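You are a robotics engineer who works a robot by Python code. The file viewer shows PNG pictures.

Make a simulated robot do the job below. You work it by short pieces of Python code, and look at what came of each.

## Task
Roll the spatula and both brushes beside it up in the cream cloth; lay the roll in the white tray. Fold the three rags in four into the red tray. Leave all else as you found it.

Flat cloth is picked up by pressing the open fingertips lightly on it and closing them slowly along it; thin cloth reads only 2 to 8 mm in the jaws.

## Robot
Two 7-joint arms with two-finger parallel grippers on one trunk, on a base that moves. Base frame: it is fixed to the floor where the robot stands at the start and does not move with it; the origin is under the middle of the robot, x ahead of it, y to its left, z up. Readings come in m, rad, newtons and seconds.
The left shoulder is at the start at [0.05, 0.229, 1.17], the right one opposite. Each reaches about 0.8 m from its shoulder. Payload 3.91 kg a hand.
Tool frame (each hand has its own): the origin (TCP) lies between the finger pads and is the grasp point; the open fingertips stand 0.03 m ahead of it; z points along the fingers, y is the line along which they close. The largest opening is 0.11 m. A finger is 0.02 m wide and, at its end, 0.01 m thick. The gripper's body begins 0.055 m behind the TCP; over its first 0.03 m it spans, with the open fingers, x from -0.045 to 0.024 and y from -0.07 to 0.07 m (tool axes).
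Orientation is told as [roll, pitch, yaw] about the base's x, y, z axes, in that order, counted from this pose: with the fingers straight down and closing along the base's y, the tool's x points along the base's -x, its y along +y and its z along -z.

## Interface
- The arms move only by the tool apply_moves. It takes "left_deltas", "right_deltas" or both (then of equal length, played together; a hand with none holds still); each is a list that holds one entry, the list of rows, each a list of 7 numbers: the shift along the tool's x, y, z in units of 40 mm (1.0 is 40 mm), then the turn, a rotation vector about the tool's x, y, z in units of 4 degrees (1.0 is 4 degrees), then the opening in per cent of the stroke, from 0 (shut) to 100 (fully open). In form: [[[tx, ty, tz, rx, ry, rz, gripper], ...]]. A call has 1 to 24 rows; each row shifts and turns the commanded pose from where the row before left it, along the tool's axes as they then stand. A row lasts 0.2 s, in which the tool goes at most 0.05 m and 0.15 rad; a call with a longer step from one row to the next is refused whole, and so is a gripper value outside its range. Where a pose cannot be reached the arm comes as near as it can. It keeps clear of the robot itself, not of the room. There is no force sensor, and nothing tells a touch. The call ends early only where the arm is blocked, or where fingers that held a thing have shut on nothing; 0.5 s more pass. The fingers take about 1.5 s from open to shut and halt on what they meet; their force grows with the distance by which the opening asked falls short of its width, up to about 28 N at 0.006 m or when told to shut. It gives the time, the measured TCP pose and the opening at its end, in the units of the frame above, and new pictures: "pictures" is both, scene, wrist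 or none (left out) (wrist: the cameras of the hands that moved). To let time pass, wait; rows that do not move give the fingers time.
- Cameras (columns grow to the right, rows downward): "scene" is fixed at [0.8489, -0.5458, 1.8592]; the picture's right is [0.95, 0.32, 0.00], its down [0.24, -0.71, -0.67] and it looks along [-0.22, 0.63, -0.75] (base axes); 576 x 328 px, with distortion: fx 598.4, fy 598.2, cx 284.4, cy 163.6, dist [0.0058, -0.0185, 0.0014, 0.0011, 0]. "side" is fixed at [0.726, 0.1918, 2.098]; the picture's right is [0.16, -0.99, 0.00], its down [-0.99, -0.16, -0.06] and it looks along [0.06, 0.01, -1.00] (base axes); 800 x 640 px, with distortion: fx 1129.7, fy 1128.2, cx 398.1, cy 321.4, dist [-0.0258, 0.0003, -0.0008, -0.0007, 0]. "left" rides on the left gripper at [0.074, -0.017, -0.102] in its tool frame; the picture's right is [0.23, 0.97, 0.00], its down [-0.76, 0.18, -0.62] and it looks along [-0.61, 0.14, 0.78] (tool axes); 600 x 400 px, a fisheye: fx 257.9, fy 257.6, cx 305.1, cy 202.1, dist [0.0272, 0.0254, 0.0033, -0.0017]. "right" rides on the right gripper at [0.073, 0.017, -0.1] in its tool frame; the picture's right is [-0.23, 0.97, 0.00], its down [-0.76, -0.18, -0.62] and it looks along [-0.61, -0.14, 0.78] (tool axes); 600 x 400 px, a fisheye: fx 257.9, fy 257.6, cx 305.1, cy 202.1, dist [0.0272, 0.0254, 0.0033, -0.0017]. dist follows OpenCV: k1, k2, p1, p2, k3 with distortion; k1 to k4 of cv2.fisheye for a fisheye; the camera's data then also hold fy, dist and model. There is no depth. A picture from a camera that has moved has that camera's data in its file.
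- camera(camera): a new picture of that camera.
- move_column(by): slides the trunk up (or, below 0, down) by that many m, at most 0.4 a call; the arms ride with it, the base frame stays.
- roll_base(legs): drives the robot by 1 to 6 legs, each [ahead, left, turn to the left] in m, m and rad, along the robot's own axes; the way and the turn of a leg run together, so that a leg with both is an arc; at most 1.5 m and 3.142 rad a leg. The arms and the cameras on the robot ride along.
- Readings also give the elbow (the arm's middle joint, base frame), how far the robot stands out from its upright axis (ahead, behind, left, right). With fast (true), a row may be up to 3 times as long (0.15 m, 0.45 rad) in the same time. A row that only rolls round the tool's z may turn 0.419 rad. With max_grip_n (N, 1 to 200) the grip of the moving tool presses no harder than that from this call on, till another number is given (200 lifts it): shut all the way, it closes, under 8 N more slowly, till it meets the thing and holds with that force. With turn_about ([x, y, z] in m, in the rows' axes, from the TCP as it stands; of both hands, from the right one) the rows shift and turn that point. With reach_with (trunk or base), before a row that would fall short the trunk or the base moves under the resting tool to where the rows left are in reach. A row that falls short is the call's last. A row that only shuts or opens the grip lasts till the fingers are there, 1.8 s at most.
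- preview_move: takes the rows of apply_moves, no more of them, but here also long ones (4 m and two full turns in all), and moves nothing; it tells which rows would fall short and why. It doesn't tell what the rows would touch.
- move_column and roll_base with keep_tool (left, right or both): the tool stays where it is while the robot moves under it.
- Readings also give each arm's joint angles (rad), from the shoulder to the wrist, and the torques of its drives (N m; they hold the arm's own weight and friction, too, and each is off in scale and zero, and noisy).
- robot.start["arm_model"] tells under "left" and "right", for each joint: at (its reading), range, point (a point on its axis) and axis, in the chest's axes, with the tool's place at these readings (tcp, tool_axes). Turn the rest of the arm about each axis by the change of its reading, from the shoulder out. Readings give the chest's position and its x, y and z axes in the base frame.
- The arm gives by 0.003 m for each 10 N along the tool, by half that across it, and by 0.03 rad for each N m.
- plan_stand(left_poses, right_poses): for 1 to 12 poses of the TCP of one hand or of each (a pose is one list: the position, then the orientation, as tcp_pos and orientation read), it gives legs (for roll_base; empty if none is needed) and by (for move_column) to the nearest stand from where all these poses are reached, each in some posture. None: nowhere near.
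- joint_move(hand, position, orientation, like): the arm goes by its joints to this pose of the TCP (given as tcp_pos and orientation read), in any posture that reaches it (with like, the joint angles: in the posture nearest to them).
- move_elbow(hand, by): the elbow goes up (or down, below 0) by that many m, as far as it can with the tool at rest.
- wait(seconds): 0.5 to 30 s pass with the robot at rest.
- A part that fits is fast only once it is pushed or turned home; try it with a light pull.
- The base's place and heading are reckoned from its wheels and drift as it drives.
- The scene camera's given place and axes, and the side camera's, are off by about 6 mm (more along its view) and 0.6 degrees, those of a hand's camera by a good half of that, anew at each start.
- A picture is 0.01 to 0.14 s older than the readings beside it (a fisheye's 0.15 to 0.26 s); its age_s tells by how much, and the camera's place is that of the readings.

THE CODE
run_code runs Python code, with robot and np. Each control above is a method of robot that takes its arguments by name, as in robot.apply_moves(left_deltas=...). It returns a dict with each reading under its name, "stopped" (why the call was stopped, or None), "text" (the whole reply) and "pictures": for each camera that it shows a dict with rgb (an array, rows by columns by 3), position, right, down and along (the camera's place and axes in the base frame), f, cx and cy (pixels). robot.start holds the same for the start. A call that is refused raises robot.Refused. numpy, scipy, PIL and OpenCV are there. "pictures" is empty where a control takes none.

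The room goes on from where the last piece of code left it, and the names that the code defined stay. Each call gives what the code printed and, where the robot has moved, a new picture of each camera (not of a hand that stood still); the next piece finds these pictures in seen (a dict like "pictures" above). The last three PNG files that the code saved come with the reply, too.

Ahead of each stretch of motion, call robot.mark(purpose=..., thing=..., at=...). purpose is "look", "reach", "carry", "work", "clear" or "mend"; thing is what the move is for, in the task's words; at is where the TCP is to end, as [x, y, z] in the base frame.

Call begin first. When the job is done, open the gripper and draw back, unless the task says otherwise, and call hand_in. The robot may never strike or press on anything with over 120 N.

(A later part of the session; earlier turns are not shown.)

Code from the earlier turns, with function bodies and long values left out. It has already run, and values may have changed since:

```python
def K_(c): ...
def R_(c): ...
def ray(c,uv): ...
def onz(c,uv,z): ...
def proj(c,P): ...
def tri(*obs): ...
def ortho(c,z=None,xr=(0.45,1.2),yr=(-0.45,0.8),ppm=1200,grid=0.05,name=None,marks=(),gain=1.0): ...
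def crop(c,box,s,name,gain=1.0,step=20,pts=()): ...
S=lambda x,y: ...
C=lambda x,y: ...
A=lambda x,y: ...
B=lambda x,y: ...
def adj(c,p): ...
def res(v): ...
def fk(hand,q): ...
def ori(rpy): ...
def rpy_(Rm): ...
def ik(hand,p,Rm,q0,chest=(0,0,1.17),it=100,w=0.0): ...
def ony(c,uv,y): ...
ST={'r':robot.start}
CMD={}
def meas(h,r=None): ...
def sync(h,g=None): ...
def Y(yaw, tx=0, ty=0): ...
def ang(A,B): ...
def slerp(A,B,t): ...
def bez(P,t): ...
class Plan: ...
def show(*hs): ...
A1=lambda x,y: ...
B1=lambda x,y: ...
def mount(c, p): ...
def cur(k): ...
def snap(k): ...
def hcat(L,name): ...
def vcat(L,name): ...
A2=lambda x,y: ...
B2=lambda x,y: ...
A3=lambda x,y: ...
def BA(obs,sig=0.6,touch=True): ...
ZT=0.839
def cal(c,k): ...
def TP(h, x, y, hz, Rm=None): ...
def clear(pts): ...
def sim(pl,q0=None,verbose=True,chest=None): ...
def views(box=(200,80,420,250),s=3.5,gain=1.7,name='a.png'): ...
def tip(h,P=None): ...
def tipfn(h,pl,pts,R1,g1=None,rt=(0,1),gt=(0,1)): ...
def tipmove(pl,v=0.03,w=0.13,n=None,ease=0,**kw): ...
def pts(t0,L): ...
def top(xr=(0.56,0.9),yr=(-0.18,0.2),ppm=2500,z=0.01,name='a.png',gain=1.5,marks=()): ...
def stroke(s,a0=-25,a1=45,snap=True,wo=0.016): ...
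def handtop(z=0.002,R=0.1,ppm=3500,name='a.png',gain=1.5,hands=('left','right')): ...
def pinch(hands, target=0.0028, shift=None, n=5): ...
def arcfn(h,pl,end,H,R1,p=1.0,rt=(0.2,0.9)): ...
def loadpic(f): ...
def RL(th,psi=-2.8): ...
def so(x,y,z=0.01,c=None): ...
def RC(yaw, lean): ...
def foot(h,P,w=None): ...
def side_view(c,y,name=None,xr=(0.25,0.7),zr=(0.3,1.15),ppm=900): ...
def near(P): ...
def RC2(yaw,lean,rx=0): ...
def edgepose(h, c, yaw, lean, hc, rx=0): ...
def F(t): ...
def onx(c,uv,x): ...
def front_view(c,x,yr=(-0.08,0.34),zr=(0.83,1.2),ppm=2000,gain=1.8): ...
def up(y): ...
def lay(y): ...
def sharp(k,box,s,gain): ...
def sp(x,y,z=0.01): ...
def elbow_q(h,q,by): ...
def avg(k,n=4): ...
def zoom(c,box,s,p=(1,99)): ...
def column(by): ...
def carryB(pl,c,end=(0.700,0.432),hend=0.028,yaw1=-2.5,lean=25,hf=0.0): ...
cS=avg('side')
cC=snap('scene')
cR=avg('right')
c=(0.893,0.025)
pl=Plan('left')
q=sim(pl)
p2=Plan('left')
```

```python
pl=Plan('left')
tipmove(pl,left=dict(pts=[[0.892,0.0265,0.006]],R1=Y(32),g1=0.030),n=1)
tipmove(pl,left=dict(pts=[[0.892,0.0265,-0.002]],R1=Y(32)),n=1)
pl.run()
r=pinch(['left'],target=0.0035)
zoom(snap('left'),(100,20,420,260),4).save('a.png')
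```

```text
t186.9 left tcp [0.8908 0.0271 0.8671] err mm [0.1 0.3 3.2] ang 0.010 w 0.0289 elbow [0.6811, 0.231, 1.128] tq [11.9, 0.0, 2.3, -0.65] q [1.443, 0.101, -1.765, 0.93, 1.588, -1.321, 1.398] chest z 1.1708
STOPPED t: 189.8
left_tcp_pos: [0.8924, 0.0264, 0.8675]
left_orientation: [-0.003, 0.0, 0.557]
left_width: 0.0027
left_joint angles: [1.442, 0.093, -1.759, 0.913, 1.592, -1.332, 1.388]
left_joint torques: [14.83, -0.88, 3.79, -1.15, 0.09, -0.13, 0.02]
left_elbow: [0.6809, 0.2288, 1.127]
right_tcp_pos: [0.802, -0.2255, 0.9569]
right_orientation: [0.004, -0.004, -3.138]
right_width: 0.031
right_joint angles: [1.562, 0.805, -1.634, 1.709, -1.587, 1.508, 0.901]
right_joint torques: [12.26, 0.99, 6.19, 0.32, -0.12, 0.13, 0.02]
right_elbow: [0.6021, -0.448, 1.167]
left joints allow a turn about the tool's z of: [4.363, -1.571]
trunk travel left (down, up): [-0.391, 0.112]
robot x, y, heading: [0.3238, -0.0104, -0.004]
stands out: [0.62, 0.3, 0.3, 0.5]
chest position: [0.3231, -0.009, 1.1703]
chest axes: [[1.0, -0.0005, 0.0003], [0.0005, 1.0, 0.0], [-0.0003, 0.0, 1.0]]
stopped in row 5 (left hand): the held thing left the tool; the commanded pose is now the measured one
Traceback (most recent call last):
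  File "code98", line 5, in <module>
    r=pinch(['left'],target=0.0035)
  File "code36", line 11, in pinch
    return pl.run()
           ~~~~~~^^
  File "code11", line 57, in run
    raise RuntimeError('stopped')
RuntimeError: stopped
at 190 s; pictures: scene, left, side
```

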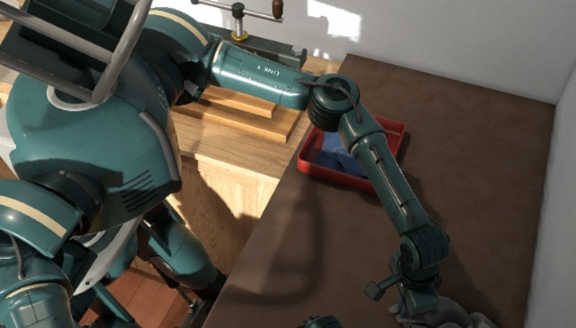

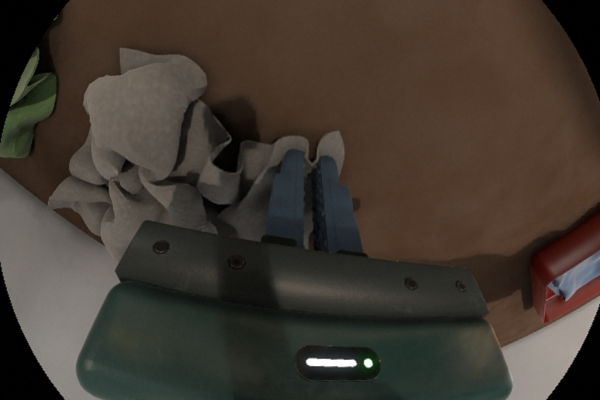

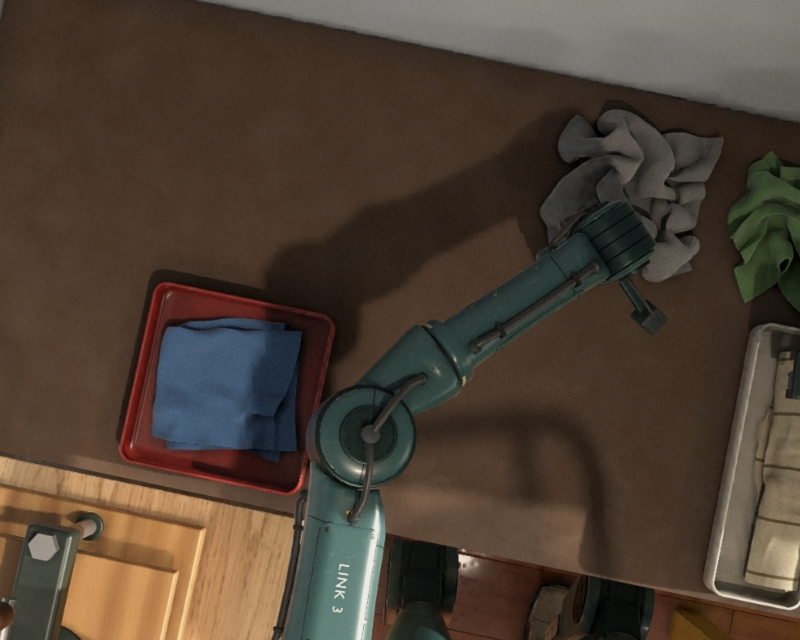

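```python
c_=avg('left'); zoom(c_,(230,100,390,250),7).save('a.png'); print(CMD['left'][0],CMD['left'][2]); 
r=robot.camera(camera='left'); print({k:v for k,v in r.items() if k in('t','left_width','left_tcp_pos')}); print(r['text'][:600])
zoom(snap('right'),(0,40,160,200),6).save('b.png')
```

```text
[0.8924 0.0264 0.8675] 0.0
{}
taken
at 190 s; pictures: a.png, b.png
```

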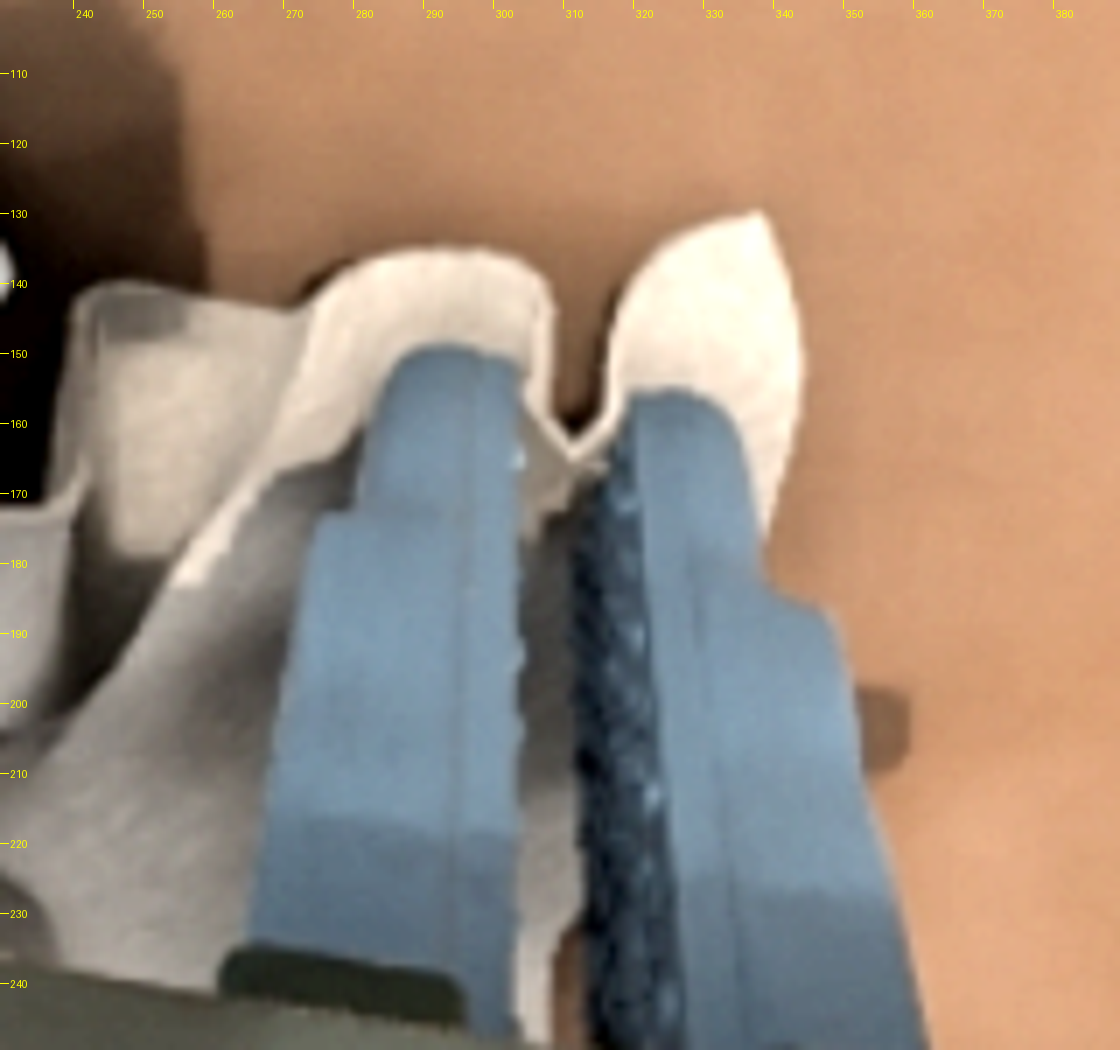

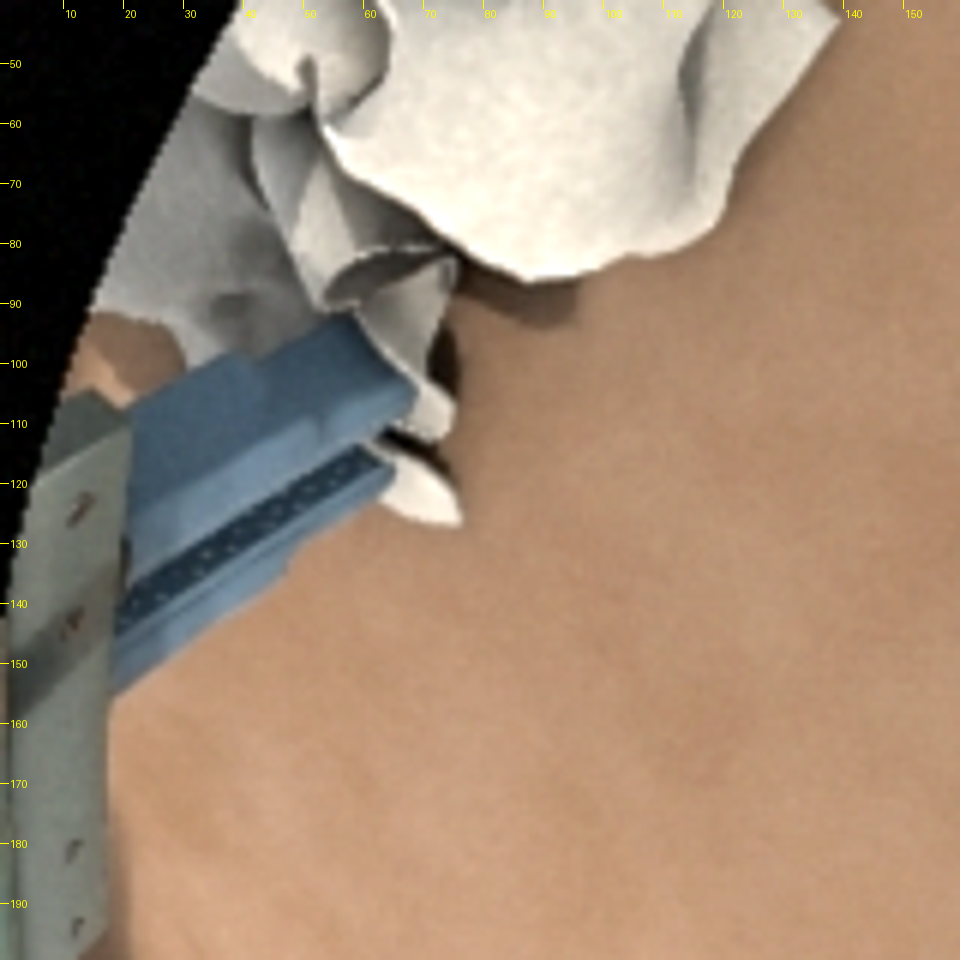

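```python
pl=Plan('left'); pl.to(n=1,left=dict(g=0)); r=pl.run()
assert r['left_width']>0.0012
robot.mark(purpose='work',thing='grey rag',at=TP('left',0.735,0.175,0.02).round(3).tolist())
pl=Plan('left')
tipmove(pl,left=dict(pts=[[0.875,0.05,0.025],[0.80,0.14,0.025],[0.735,0.175,0.02]],R1=Y(10)),v=0.03,ease=0.5)
sim(pl); pl.run()
top(xr=(0.66,1.1),yr=(-0.22,0.26),ppm=2500,z=0.005,name='a.png',gain=1.9)
zoom(snap('right'),(0,0,300,200),4.5).save('b.png')
```

```text
t190.4 left tcp [0.8923 0.0261 0.8674] err mm [-0.1 -0.3 -0.1] ang 0.000 w 0.0019 elbow [0.6809, 0.2288, 1.127] tq [14.75, 0.07, 3.36, -0.83] q [1.442, 0.093, -1.759, 0.913, 1.592, -1.33, 1.386] chest z 1.1704
left ik err 0.0001 joint margin 0.49 press clearance 0.086 end q [ 1.55  0.81 -1.86  1.95  1.44 -1.3   1.33] elbow [0.6005 0.4314 1.1601]
t192.7 left tcp [0.7331 0.175  0.8852] err mm [-0.6 -0.3 -0.7] ang 0.006 w 0.0017 elbow [0.5989, 0.4331, 1.1559] tq [10.56, -0.17, 5.15, -0.21] q [1.545, 0.817, -1.847, 1.957, 1.44, -1.302, 1.342] chest z 1.1677
at 193 s; pictures: scene, left, side, a.png, b.png
```

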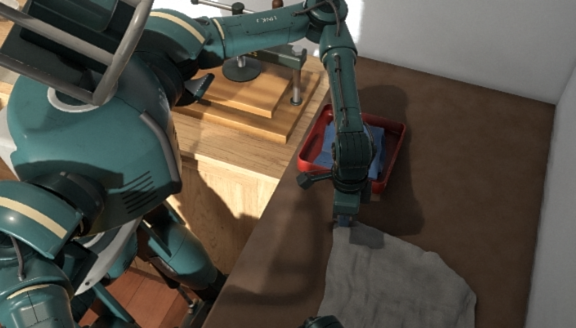

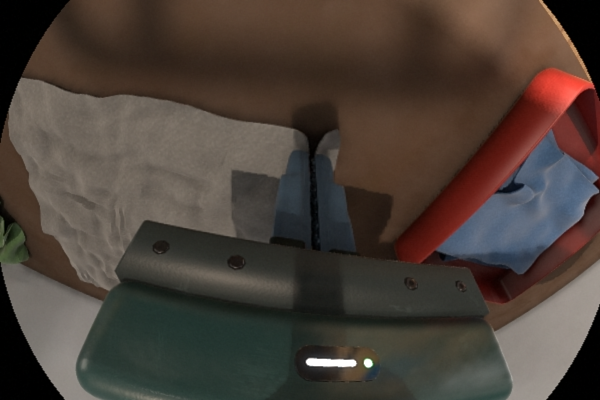

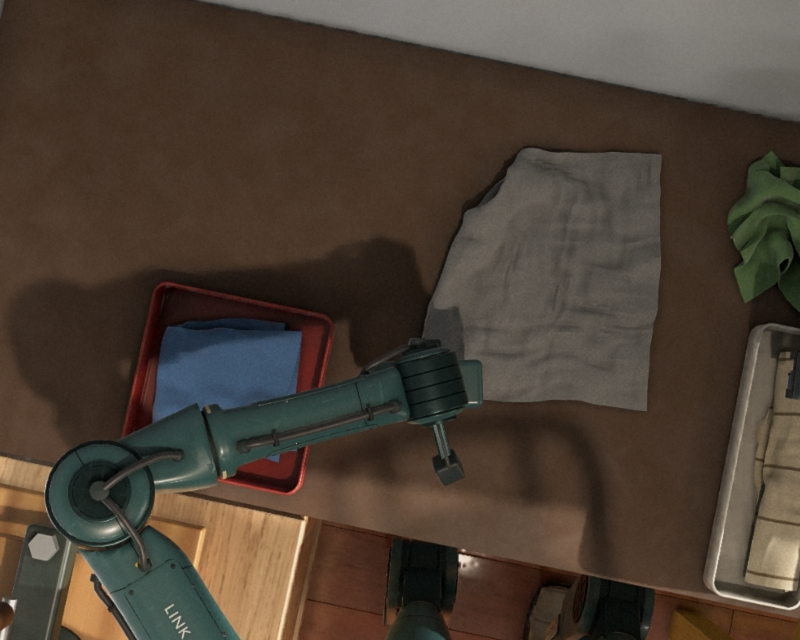

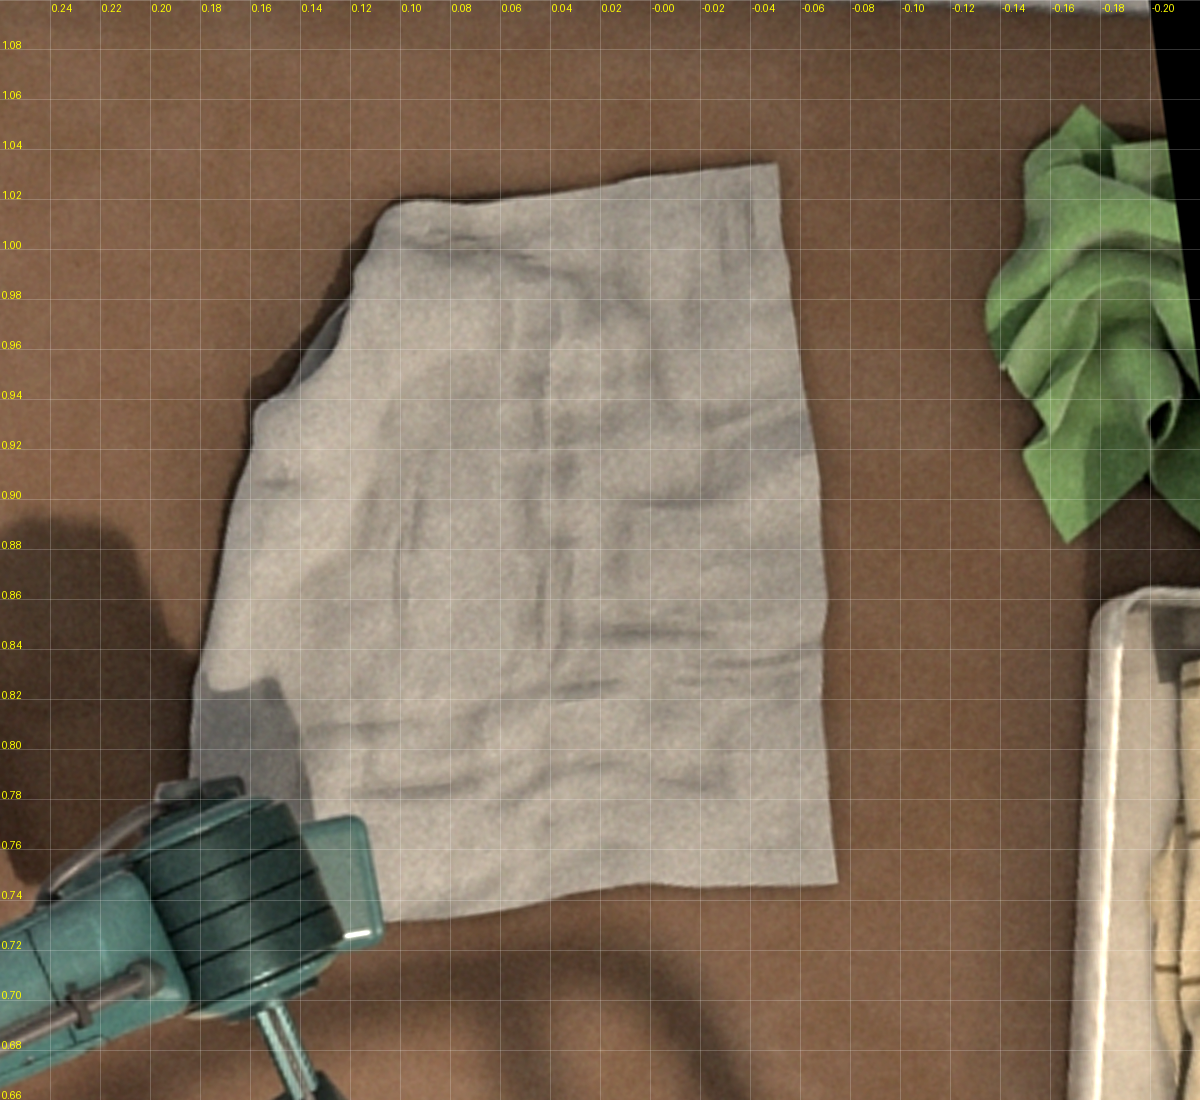

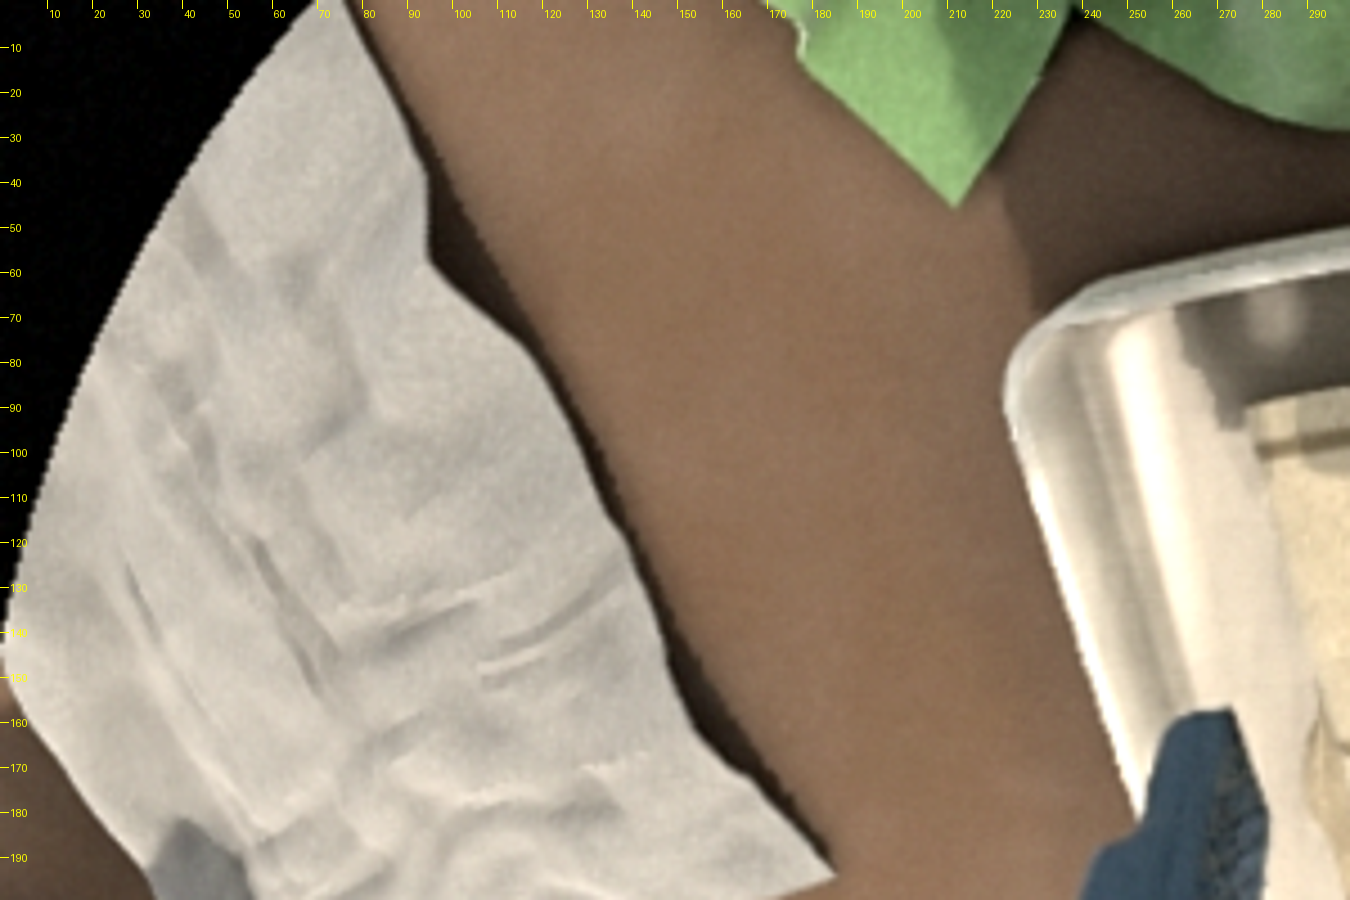

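```python
robot.mark(purpose='reach',thing='grey rag',at=TP('right',0.760,-0.043,0.0).round(3).tolist())
pl=Plan('right')
tipmove(pl,right=dict(pts=[[0.78,-0.13,0.085],[0.760,-0.043,0.07],[0.760,-0.043,0.012]],R1=Y(-178),g1=0.031),v=0.035,ease=0.6)
tipmove(pl,right=dict(pts=[[0.760,-0.043,-0.002]],R1=Y(-178)),n=2)
sim(pl); pl.run()
handtop(z=0.003,R=0.07,ppm=5000,name='a.png',hands=('right',))
zoom(snap('right'),(200,80,420,250),5).save('b.png')
```

```text
right ik err 0.0001 joint margin 0.49 press clearance 9.000 end q [ 1.42  0.34 -1.72  1.62 -1.73  1.38  1.27] elbow [ 0.6678 -0.3229  1.1185]
t195.0 right tcp [ 0.763  -0.0438  0.8725] err mm [0.1 0.2 3.4] ang 0.005 w 0.031 elbow [0.668, -0.323, 1.1211] tq [9.32, 0.06, 3.89, 0.4] q [1.412, 0.34, -1.714, 1.623, -1.737, 1.382, 1.271] chest z 1.1713
at 195 s; pictures: scene, right, side, a.png, b.png
```

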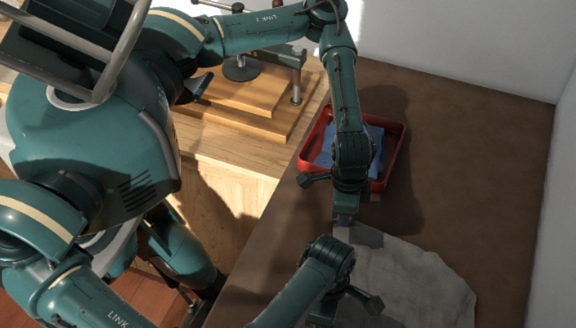

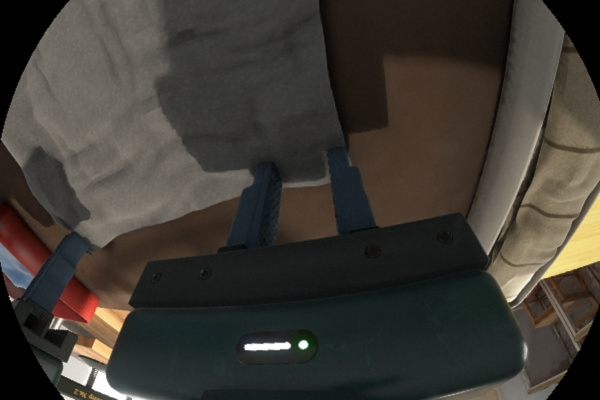

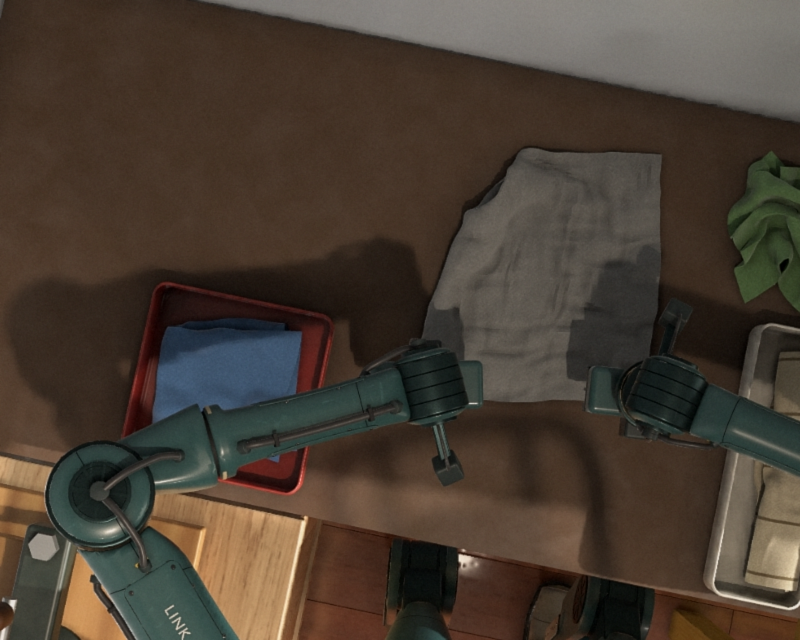

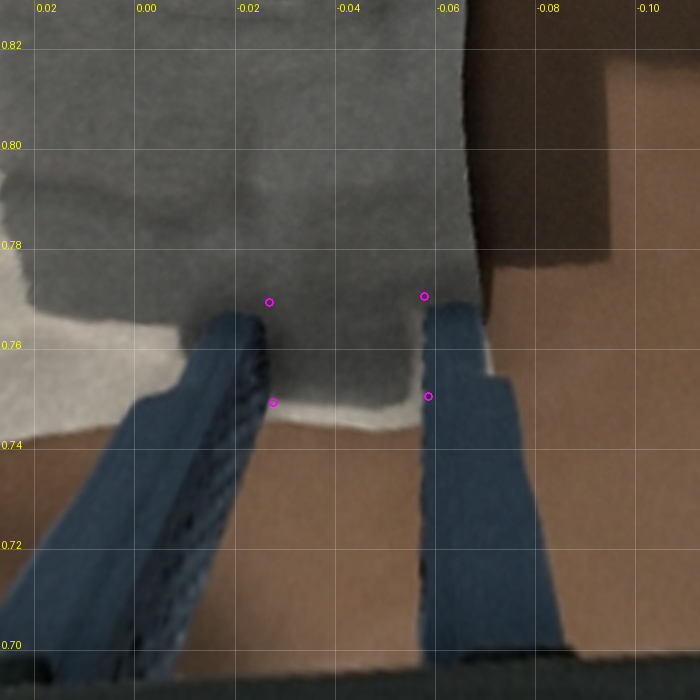

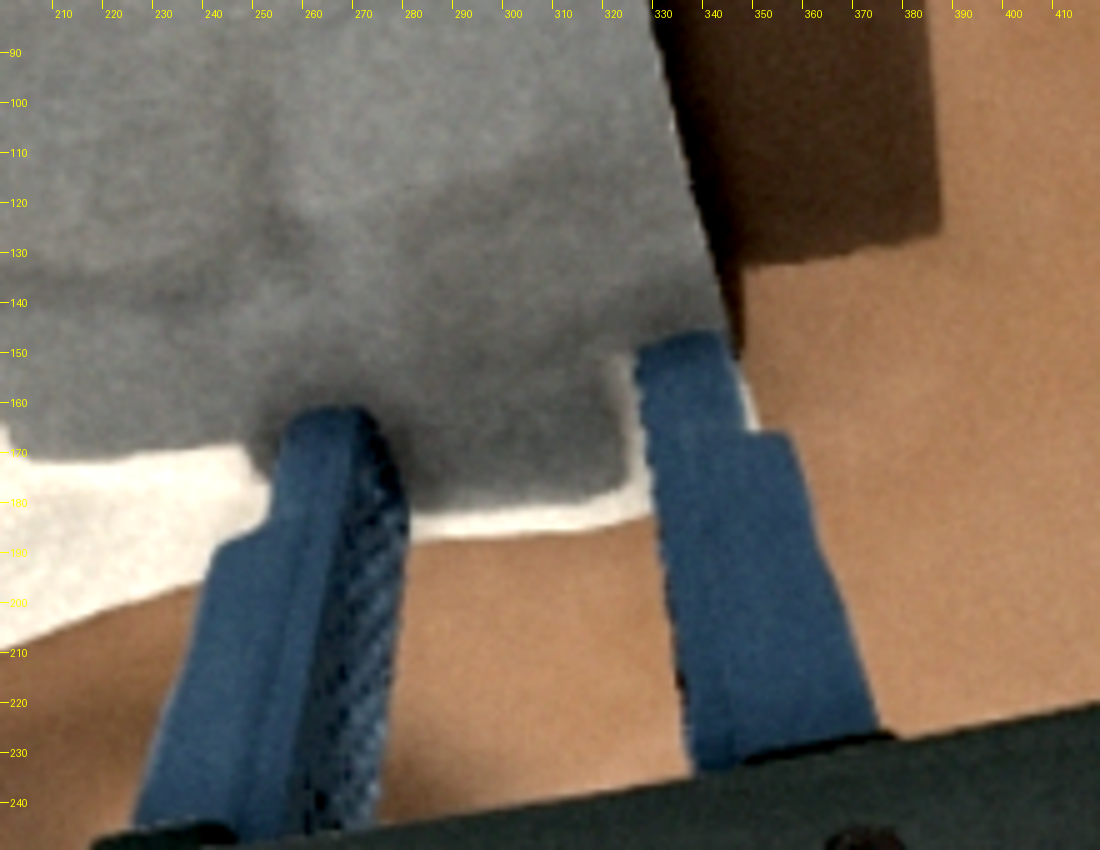

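```python
pl=Plan('left','right').to(n=4,left=dict(d=[0.004,-0.014,0],R=Y(4)),right=dict(g=0.012)).to(n=1,right=dict(g=0))
pl.run()
zoom(snap('right'),(200,80,420,250),4).save('b.png')
handtop(z=0.005,R=0.25,ppm=2000,name='a.png',hands=('right',))
print(tip('left'),tip('right'))
```

```text
t201.2 left tcp [0.7367 0.1615 0.8857] err mm [-1.   0.2 -0.2] ang 0.008 w 0.0017 elbow [0.6092, 0.4222, 1.1569] tq [11.25, -0.02, 4.85, -0.33] q [1.536, 0.77, -1.843, 1.932, 1.436, -1.3, 1.26] chest z 1.171
t201.2 right tcp [ 0.7636 -0.0427  0.8726] err mm [0.7 1.3 3.5] ang 0.009 w 0.0029 elbow [0.6681, -0.323, 1.12] tq [9.49, 0.85, 3.35, 0.24] q [1.41, 0.342, -1.712, 1.623, -1.737, 1.377, 1.272] chest z 1.171
[0.739 0.161 0.02 ] [ 0.76  -0.043 -0.002]
at 201 s; pictures: scene, right, left, side, b.png, a.png
```

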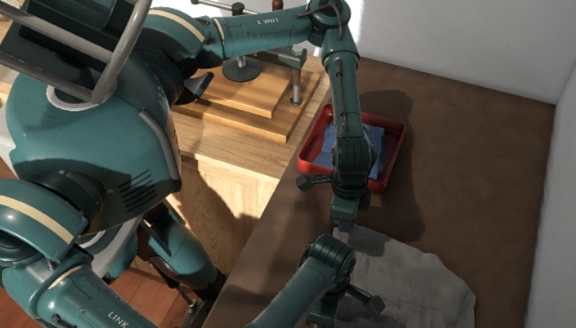

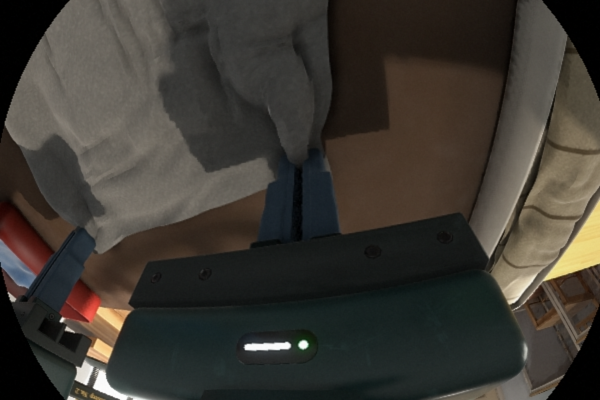

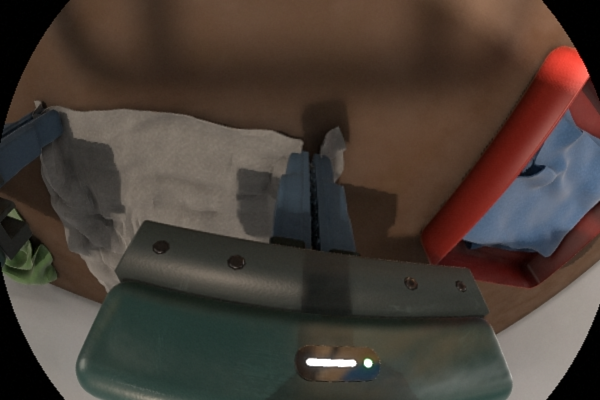

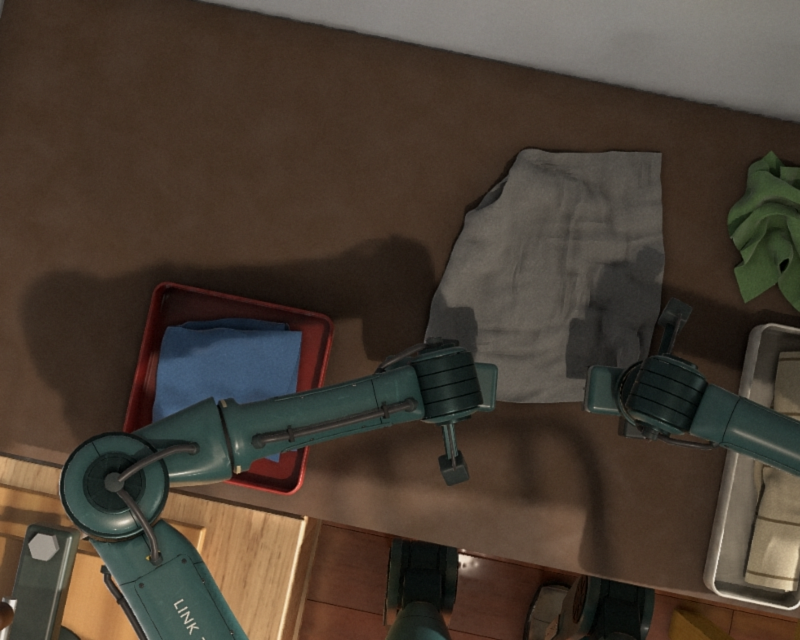

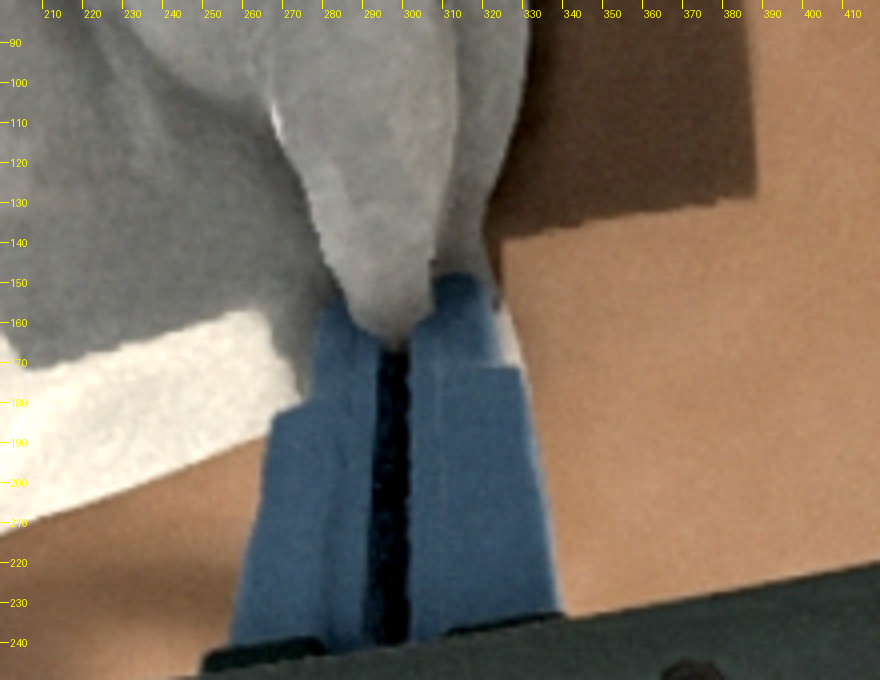

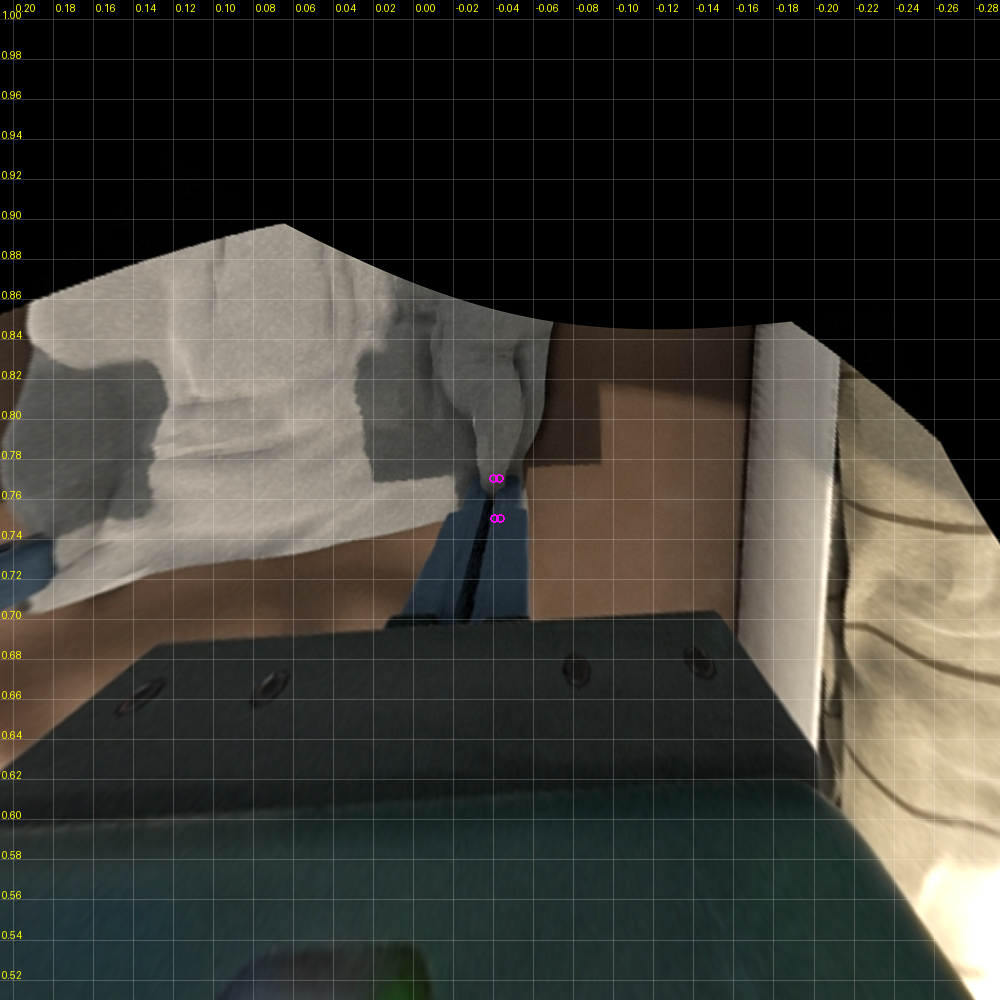

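```python
robot.mark(purpose='work',thing='grey rag: lift to hang flat',at=TP('left',0.625,0.143,0.29).round(3).tolist())
pl=Plan('left','right')
tipmove(pl,left=dict(pts=[[0.745,0.157,0.14],[0.71,0.146,0.29],[0.625,0.143,0.29]],R1=RC(0,0)),right=dict(pts=[[0.758,-0.047,0.14],[0.712,-0.057,0.29],[0.625,-0.060,0.29]],R1=RC(-180,0)),v=0.03,w=0.1,ease=0.8)
_=sim(pl); r_=pl.preview()
print(np.round([np.linalg.norm(tip('left',a)-tip('right',b)) for a,b in zip(pl.P['left'],pl.P['right'])],3))
if 'every row is in reach' in r_['text']:
    r=pl.run()
    zoom(snap('scene'),(180,80,420,328),4).save('a.png')
    top(xr=(0.54,0.9),yr=(-0.17,0.25),z=0.003,ppm=2500,name='b.png',gain=1.8)
```

```text
left ik err 0.0001 joint margin 0.26 press clearance 0.098 end q [ 2.08  0.82 -1.46  2.19  2.14 -1.75  1.44] elbow [0.5696 0.4324 1.2831]
right ik err 0.0001 joint margin 0.20 press clearance 9.000 end q [ 1.92  0.44 -1.3   2.02 -1.09  1.79  1.68] elbow [ 0.6417 -0.3516  1.2757]
14 rows; preview (every 1): every row is in reach
[0.206 0.206 0.206 0.205 0.205 0.205 0.204 0.204 0.204 0.204 0.203 0.203 0.203 0.203 0.203]
t204.6 left tcp [0.6238 0.1424 1.1556] err mm [ 0.1 -0.9 -0.3] ang 0.006 w 0.0017 elbow [0.571, 0.4321, 1.284] tq [7.64, -1.8, 3.85, -3.53] q [2.08, 0.815, -1.464, 2.189, 2.145, -1.742, 1.449] chest z 1.1711
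t204.6 right tcp [ 0.6281 -0.062   1.1606] err mm [ 0.2 -1.  -0.5] ang 0.005 w 0.0029 elbow [0.635, -0.3569, 1.2888] tq [9.13, 0.66, 4.77, -2.36] q [1.981, 0.456, -1.358, 2.023, -1.061, 1.74, 1.649] chest z 1.1711
at 207 s; pictures: scene, right, left, side, a.png, b.png
```

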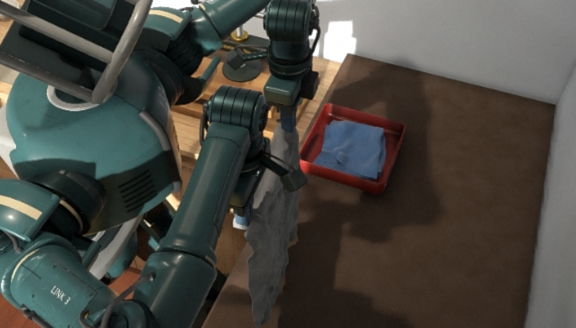

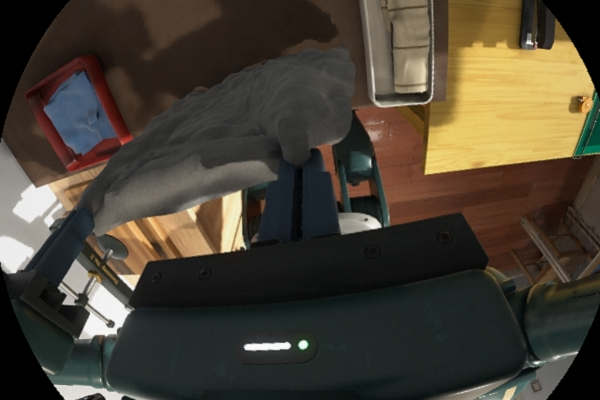

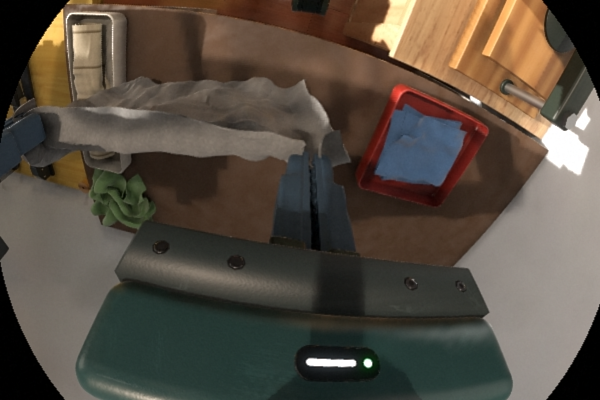

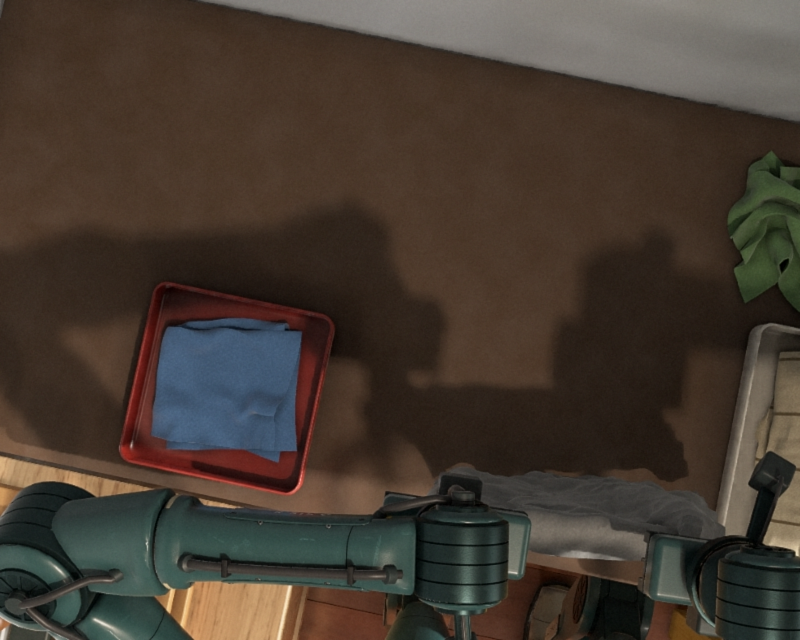

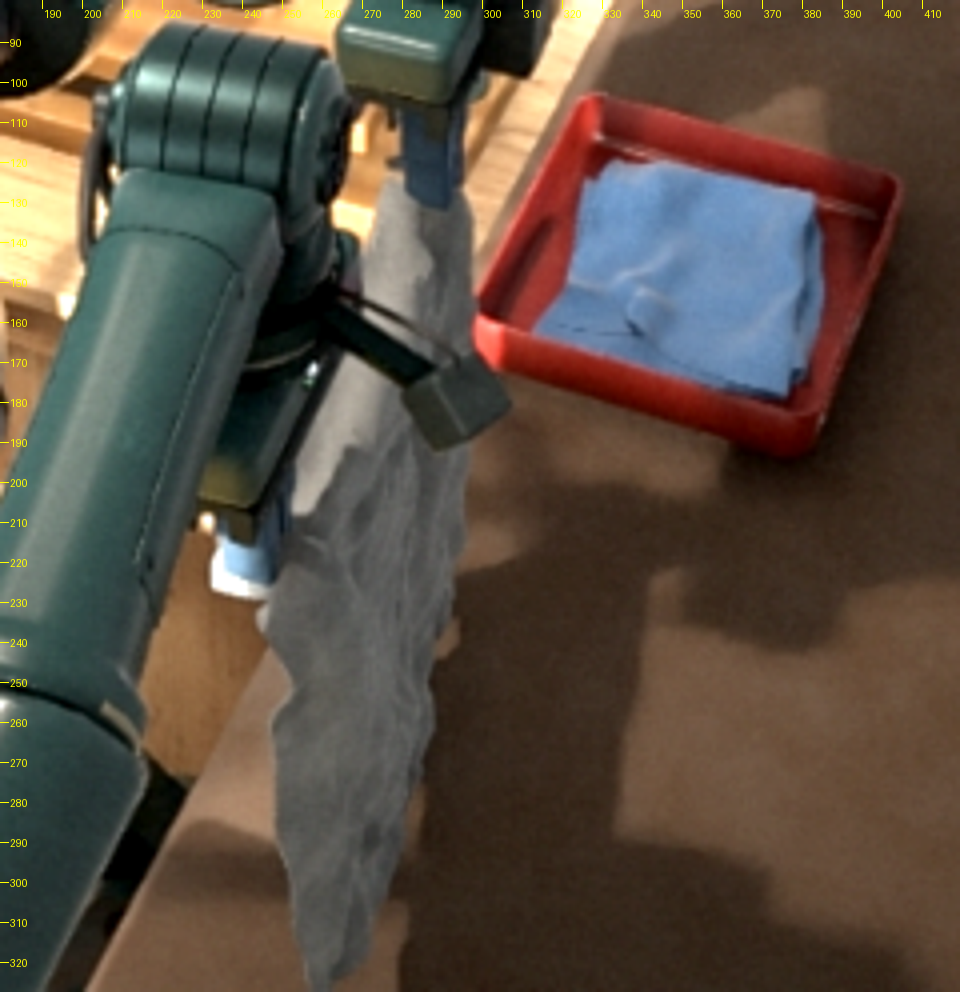

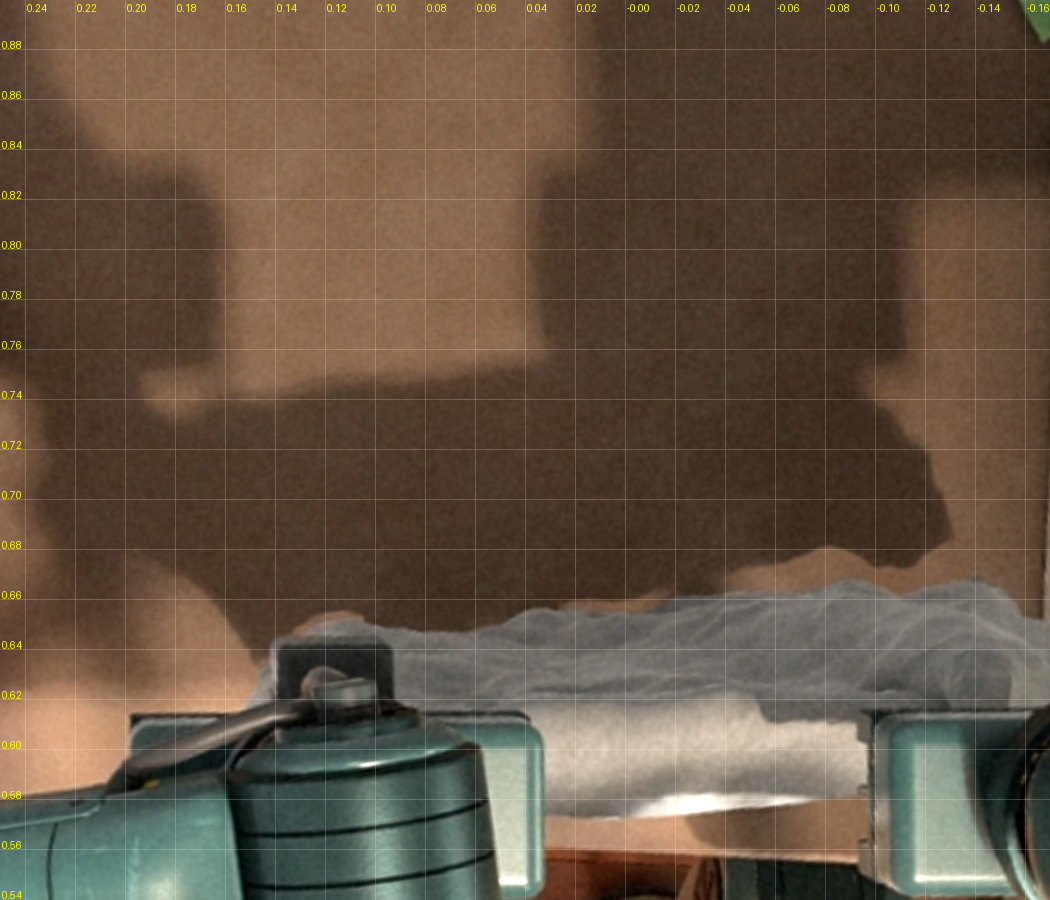

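```python
cL=avg('left'); cR=avg('right')
zoom(cL,(60,50,370,180),5.5).save('a.png'); zoom(cR,(70,30,370,230),5).save('b.png')
for uv in [(303,80),(295,87),(280,85),(265,76),(210,80),(145,77),(128,78)]:
    print(uv,[np.round(onz(cL,uv,ZT+z)[:2],3).tolist() for z in (0.0,0.03,0.06,0.09)])
```

```text
(303, 80) [[0.634, 0.141], [0.628, 0.14], [0.622, 0.139], [0.616, 0.137]]
(295, 87) [[0.648, 0.131], [0.641, 0.131], [0.634, 0.13], [0.627, 0.129]]
(280, 85) [[0.65, 0.107], [0.643, 0.108], [0.636, 0.109], [0.629, 0.11]]
(265, 76) [[0.64, 0.08], [0.633, 0.083], [0.627, 0.086], [0.621, 0.089]]
(210, 80) [[0.661, -0.011], [0.653, -0.001], [0.645, 0.008], [0.638, 0.018]]
(145, 77) [[0.669, -0.134], [0.66, -0.116], [0.652, -0.098], [0.644, -0.08]]
(128, 78) [[0.673, -0.171], [0.664, -0.15], [0.656, -0.129], [0.647, -0.108]]
at 207 s; pictures: a.png, b.png
```

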